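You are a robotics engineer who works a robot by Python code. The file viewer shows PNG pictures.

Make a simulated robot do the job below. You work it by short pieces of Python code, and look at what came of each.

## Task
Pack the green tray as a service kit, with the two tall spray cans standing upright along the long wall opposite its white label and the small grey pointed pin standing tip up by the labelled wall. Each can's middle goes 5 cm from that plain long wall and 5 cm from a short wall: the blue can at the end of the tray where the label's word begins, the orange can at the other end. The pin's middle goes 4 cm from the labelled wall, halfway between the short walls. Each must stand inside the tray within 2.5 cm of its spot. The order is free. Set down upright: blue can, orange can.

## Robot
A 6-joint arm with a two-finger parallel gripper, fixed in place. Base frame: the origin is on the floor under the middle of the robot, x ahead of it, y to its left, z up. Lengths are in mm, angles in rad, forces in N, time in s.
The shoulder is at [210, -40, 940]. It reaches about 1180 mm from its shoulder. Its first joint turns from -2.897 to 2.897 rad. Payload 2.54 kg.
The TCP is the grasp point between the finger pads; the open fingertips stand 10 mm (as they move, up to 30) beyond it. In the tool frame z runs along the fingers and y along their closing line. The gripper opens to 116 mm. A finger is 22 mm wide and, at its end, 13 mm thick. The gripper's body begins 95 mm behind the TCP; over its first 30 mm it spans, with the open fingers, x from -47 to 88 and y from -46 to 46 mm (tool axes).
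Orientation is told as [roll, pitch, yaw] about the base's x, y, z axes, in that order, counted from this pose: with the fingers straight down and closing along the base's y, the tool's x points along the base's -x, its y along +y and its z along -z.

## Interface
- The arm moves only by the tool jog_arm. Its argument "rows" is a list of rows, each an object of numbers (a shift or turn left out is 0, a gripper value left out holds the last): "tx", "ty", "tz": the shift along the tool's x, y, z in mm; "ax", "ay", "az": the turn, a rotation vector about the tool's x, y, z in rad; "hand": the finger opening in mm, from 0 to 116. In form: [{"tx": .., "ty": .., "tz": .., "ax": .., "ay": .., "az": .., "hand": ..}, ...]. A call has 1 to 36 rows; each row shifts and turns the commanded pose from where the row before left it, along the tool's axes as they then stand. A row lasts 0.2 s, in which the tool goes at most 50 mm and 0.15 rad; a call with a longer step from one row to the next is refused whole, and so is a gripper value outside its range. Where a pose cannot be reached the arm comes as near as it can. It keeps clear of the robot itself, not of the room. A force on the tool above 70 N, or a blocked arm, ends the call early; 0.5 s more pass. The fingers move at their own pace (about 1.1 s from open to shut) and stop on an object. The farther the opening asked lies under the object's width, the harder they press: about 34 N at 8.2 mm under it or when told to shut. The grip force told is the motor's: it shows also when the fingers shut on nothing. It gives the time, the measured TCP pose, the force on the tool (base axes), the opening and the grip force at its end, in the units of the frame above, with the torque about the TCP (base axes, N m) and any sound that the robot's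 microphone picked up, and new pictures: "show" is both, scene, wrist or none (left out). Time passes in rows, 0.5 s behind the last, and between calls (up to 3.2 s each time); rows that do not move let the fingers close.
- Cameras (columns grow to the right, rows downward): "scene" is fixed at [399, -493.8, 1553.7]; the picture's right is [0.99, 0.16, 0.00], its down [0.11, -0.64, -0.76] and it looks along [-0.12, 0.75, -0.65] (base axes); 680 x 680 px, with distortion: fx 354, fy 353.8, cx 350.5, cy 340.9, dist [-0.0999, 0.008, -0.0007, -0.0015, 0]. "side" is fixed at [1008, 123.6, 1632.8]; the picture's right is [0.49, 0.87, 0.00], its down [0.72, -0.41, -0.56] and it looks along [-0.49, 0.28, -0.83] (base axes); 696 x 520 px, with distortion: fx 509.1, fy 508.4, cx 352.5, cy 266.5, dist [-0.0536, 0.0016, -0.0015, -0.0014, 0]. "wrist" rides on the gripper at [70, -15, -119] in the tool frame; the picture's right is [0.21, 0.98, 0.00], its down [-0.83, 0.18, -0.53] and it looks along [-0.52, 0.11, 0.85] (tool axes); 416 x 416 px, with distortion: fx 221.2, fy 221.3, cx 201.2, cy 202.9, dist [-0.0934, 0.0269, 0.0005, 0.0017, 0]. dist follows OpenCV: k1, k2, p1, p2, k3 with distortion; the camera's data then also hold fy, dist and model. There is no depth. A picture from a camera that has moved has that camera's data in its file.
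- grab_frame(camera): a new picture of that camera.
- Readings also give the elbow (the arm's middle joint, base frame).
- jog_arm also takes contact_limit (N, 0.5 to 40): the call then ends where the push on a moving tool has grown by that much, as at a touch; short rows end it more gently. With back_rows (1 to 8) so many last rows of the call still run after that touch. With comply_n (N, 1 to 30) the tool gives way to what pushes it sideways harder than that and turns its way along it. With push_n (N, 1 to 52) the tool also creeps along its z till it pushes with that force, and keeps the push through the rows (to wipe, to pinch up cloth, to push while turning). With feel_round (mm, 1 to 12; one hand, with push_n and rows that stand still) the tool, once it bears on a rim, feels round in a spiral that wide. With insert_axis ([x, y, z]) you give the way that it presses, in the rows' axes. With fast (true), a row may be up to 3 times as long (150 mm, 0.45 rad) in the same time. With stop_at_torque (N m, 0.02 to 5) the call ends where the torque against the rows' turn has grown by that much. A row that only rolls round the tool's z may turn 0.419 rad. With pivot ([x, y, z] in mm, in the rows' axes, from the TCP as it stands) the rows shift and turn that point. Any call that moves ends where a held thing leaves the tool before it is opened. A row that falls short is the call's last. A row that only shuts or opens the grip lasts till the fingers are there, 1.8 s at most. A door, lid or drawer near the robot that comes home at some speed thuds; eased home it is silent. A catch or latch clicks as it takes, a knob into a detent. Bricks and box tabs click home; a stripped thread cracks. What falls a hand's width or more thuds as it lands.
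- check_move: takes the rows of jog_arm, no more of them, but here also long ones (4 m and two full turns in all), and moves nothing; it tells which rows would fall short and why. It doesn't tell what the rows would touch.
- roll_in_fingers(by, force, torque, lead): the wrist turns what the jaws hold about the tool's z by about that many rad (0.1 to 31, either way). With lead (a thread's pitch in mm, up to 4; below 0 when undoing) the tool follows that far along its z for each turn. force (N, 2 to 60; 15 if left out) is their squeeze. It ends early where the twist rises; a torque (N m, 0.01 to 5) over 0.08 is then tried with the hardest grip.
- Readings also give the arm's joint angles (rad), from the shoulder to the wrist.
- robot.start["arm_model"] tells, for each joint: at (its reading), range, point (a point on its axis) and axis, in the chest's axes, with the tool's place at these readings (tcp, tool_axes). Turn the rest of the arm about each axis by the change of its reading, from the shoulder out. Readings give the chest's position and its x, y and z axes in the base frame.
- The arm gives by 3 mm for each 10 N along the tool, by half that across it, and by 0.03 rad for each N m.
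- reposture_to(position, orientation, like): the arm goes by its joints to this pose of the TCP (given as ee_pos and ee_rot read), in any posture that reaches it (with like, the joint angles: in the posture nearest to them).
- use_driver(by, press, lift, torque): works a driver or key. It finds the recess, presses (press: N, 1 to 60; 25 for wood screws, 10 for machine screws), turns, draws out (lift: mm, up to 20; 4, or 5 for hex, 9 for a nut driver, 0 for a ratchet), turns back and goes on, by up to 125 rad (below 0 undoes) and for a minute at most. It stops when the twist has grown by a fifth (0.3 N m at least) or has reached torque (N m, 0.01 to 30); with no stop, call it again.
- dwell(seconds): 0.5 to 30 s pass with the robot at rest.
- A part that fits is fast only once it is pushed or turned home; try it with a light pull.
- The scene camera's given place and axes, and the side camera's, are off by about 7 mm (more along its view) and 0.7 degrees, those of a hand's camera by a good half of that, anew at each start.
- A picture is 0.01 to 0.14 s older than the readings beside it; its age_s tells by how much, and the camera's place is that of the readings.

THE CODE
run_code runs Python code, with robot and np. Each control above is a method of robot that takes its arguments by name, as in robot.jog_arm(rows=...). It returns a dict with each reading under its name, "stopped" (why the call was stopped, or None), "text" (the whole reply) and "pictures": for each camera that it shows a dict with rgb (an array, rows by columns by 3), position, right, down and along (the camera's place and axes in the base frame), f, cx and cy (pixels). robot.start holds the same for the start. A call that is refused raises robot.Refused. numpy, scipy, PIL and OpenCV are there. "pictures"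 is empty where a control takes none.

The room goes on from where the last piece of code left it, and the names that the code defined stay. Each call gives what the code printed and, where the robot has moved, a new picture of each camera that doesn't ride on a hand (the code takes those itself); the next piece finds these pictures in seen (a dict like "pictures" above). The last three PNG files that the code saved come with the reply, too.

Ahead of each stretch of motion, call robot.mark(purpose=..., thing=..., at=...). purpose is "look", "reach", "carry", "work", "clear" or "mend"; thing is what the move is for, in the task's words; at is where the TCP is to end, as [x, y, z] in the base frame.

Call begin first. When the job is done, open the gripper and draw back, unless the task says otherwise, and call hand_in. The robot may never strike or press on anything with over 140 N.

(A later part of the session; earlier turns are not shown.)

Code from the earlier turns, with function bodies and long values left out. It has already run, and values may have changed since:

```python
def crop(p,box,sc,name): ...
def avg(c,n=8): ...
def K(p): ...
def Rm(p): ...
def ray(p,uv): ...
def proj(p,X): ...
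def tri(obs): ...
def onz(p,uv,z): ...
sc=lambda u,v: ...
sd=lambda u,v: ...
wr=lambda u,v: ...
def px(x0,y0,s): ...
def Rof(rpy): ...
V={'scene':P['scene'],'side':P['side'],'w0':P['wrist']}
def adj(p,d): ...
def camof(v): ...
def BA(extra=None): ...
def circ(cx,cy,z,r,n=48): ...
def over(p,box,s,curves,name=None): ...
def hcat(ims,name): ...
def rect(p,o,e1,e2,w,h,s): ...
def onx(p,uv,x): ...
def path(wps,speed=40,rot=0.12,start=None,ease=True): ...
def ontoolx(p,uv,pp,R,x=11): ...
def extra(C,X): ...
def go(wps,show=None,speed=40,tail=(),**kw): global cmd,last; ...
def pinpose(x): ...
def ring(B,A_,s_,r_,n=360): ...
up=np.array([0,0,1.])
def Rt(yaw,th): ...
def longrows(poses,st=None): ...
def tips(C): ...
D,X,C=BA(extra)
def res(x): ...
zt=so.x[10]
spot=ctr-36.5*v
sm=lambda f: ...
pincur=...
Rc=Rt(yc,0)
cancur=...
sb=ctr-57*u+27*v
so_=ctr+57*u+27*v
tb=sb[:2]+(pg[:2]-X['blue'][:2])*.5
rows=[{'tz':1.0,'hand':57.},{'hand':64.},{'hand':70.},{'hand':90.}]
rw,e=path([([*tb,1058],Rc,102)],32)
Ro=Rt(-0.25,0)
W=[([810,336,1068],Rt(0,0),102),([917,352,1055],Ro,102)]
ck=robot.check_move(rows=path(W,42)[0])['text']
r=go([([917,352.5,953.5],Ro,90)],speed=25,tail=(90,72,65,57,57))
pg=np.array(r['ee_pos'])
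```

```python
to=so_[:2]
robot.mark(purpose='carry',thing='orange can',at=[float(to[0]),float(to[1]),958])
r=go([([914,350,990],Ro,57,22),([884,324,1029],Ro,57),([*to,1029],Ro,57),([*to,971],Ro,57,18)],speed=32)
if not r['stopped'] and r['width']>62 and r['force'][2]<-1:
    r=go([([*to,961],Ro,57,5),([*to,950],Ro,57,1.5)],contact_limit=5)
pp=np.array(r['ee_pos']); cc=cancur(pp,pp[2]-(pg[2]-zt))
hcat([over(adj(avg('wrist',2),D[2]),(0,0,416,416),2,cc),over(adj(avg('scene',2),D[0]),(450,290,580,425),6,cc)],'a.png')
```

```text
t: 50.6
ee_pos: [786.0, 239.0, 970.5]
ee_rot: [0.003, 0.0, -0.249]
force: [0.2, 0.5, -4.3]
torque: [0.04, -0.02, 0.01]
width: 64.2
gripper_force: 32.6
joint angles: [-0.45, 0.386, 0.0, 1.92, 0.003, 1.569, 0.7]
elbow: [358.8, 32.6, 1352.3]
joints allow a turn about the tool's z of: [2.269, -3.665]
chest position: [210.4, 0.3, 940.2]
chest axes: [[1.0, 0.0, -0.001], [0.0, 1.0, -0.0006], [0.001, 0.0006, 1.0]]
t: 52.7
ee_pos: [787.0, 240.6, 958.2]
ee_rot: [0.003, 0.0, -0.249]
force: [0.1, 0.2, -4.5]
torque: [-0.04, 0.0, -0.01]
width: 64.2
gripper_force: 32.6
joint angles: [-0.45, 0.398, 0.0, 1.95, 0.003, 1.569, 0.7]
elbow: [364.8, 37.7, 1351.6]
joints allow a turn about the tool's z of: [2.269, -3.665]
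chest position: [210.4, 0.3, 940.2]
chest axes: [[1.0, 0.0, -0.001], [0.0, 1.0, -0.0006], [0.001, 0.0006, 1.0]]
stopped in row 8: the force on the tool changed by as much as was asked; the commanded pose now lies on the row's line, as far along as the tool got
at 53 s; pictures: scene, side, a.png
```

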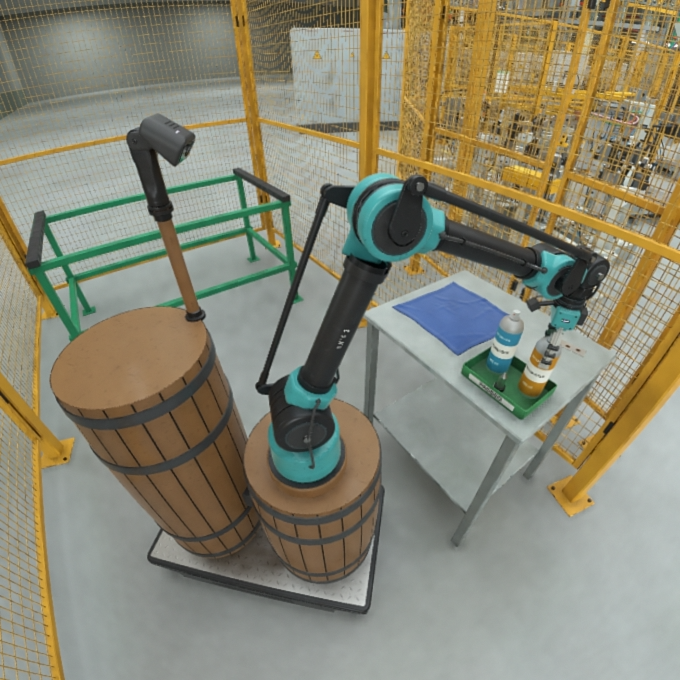

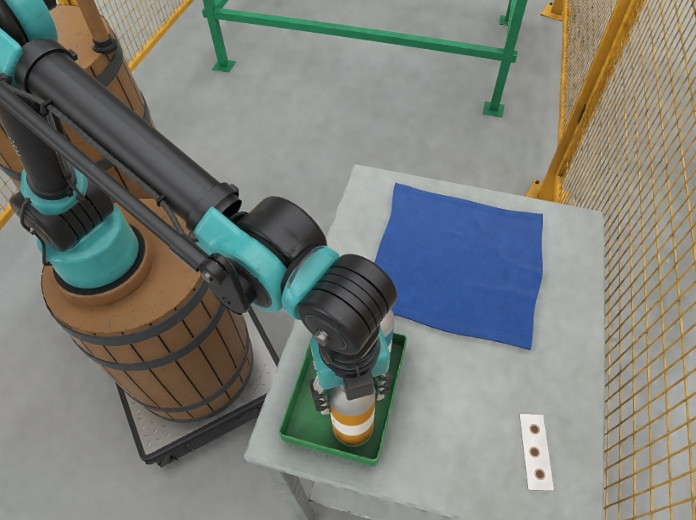

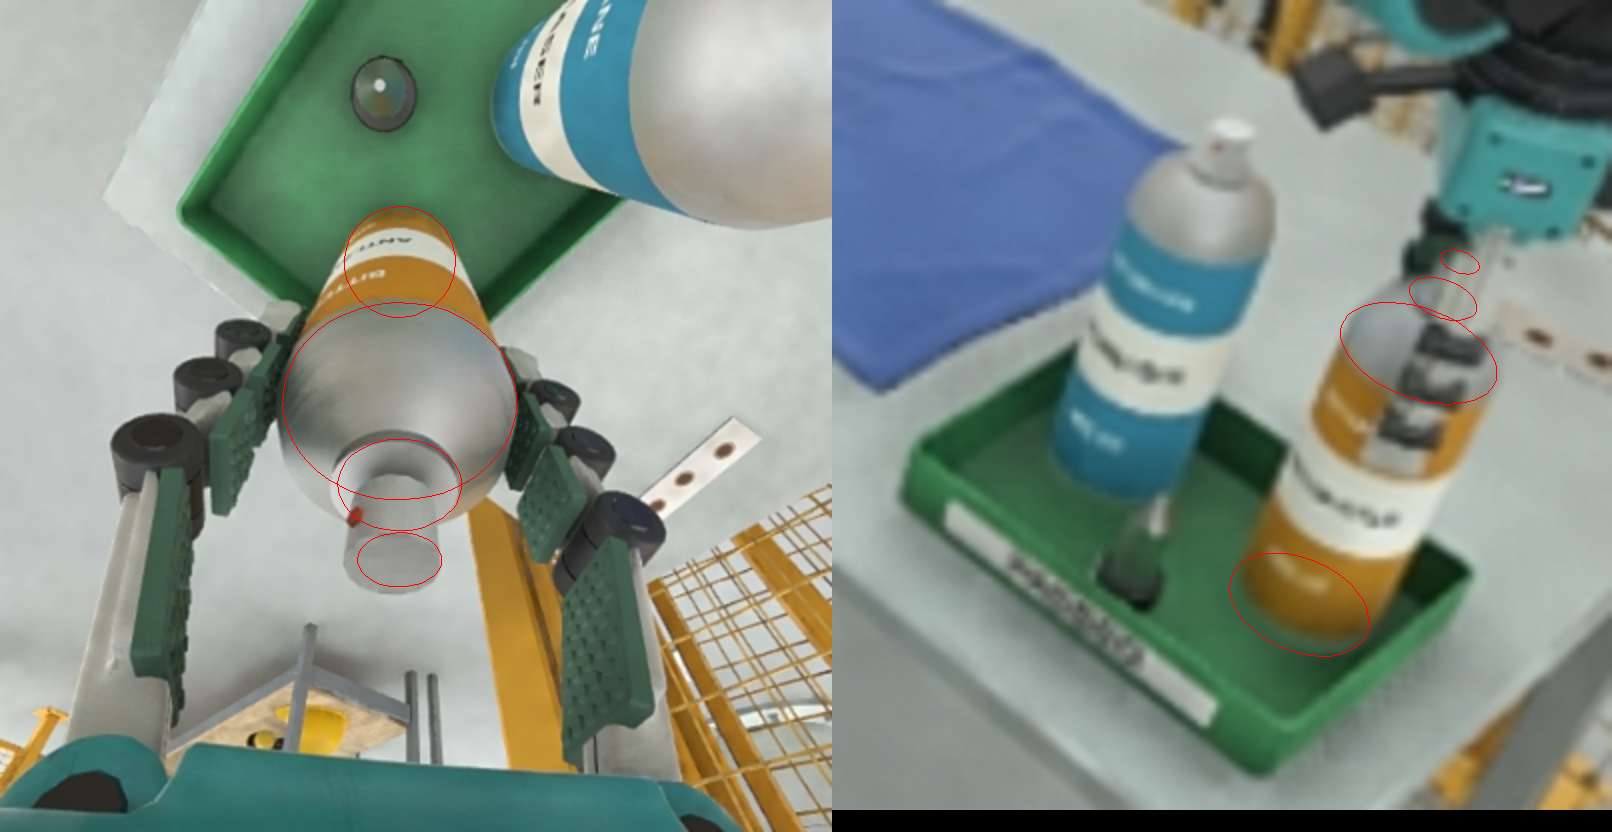

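```python
cmd={'p':np.array([*to,957.2]),'R':Ro,'h':90.}
robot.mark(purpose='clear',thing='orange can',at=[680,150,1130])
rows=[{'tz':1.0,'hand':57.},{'hand':63.},{'hand':70.},{'hand':90.}]
rw,e=path([([*to,1075],Ro,104),([680,150,1130],Ro,116)],32)
r=robot.jog_arm(rows=rows+rw); cmd=e; print(r['text'])
F={'scene':adj(avg('scene',3),D[0]),'side':adj(avg('side',3),D[1]),'wrist':adj(avg('wrist',3),D[2])}
cc=cancur(sb,zt+3)+cancur(so_,zt+3)+pincur(spot,up)+[np.array([X[n] for n in 'ABCDA'])]
over(F['scene'],(450,290,580,425),7,cc,'a.png'); over(F['side'],(260,280,430,480),5,cc,'b.png'); over(F['wrist'],(0,0,416,416),3,cc,'c.png')
```

```text
t: 57.1
ee_pos: [679.6, 150.4, 1127.9]
ee_rot: [-0.001, 0.001, -0.249]
force: [-0.2, 0.0, -0.3]
torque: [0.03, 0.0, -0.04]
width: 115.1
gripper_force: 0.0
joint angles: [-0.384, 0.026, 0.0, 1.597, 0.002, 1.571, 0.634]
elbow: [221.7, -37.8, 1384.6]
joints allow a turn about the tool's z of: [2.269, -3.491]
chest position: [210.2, 0.0, 940.2]
chest axes: [[1.0, 0.0, -0.0008], [0.0, 1.0, -0.0002], [0.0008, 0.0002, 1.0]]
at 57 s; pictures: scene, side, a.png, b.png, c.png
```

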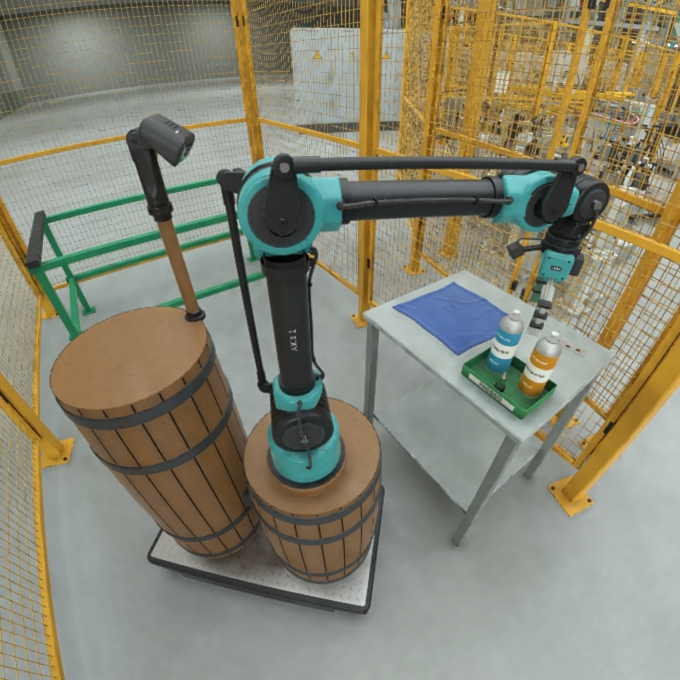

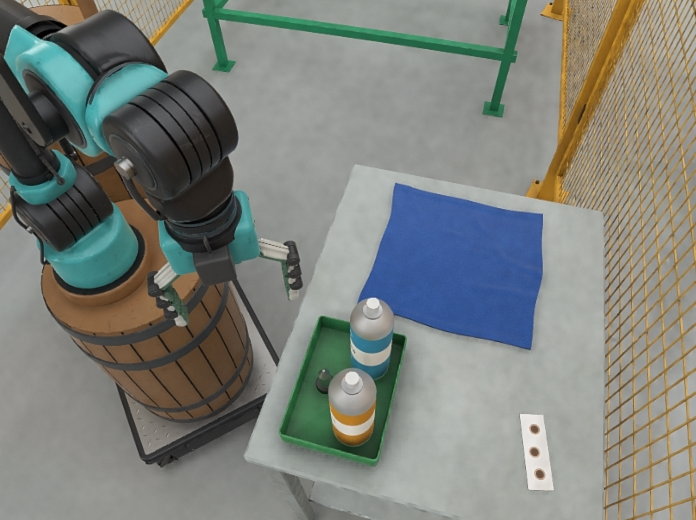

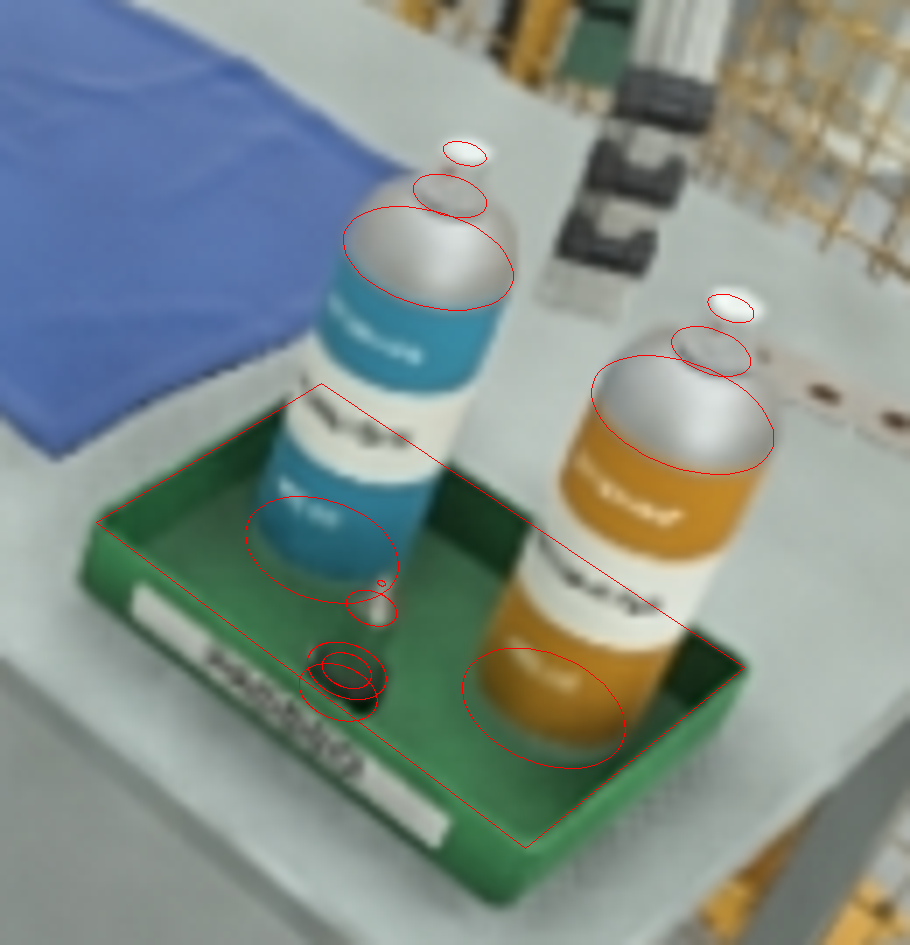

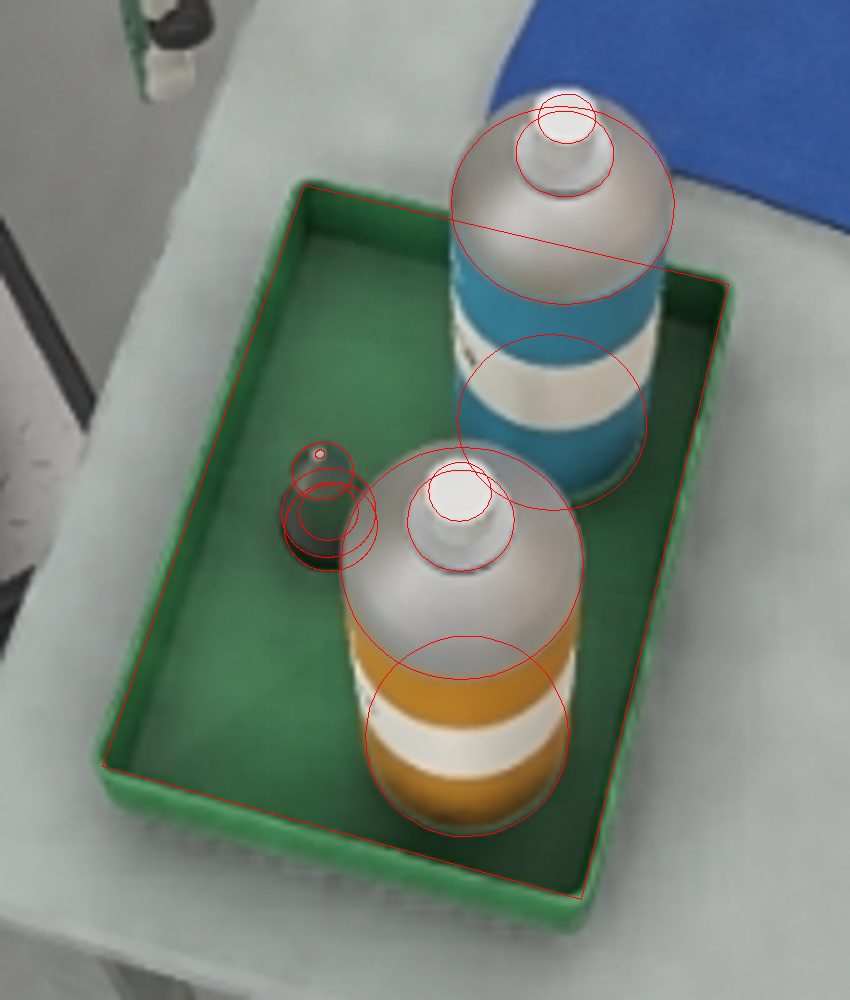

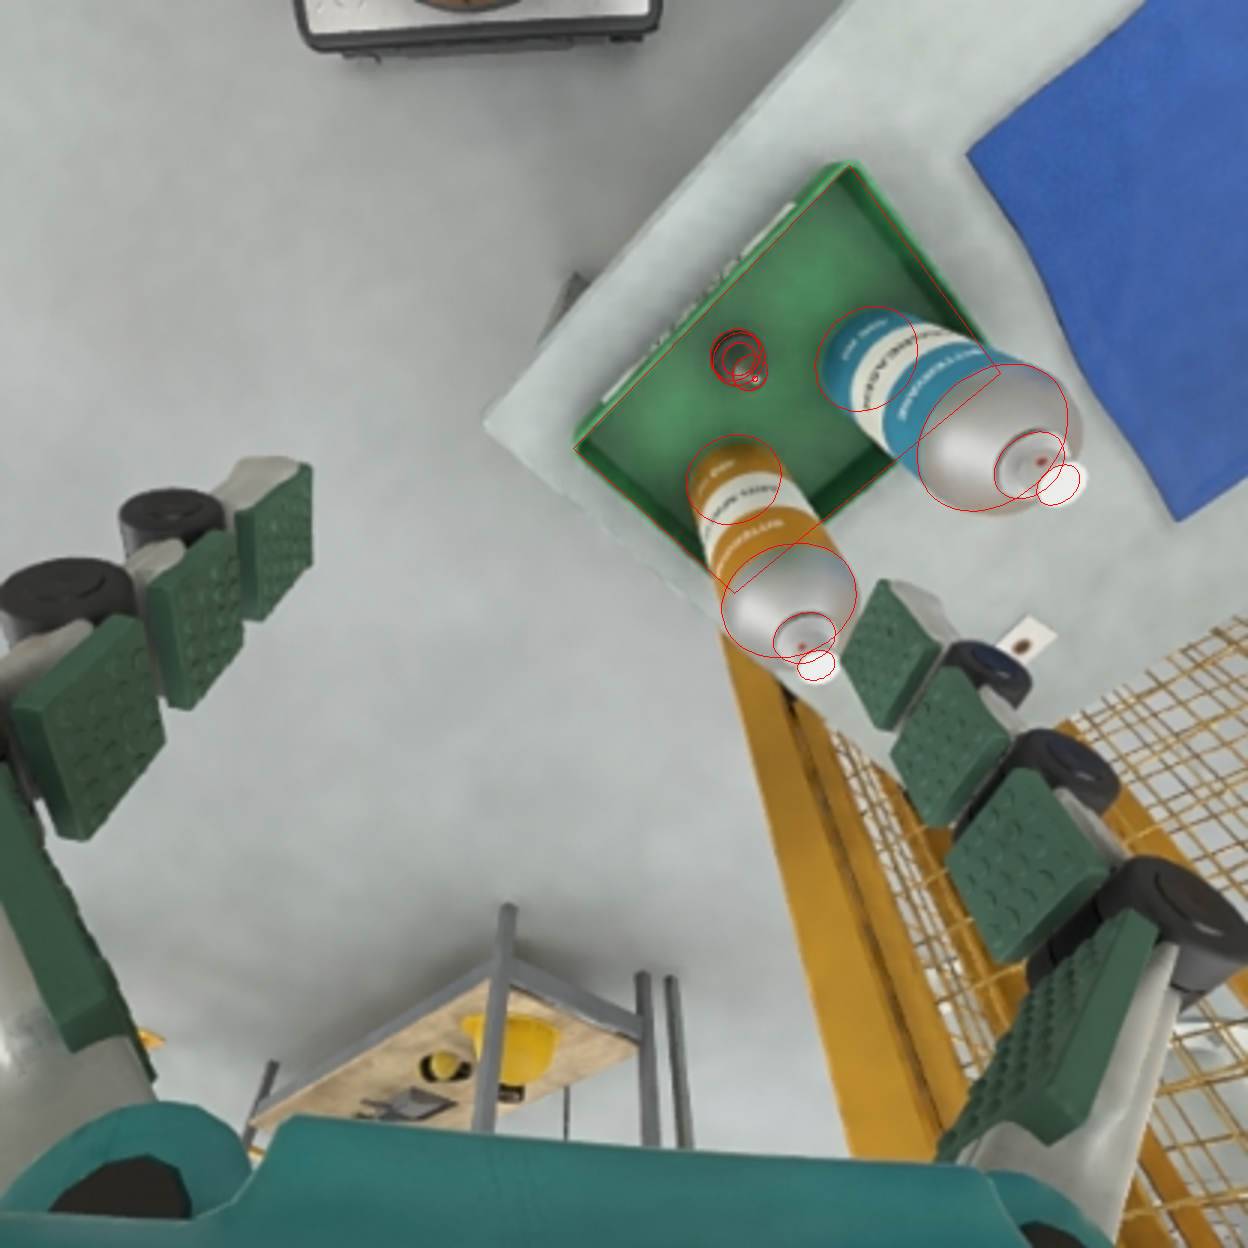

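Request:
hand_in()

```text
Handed in.
```

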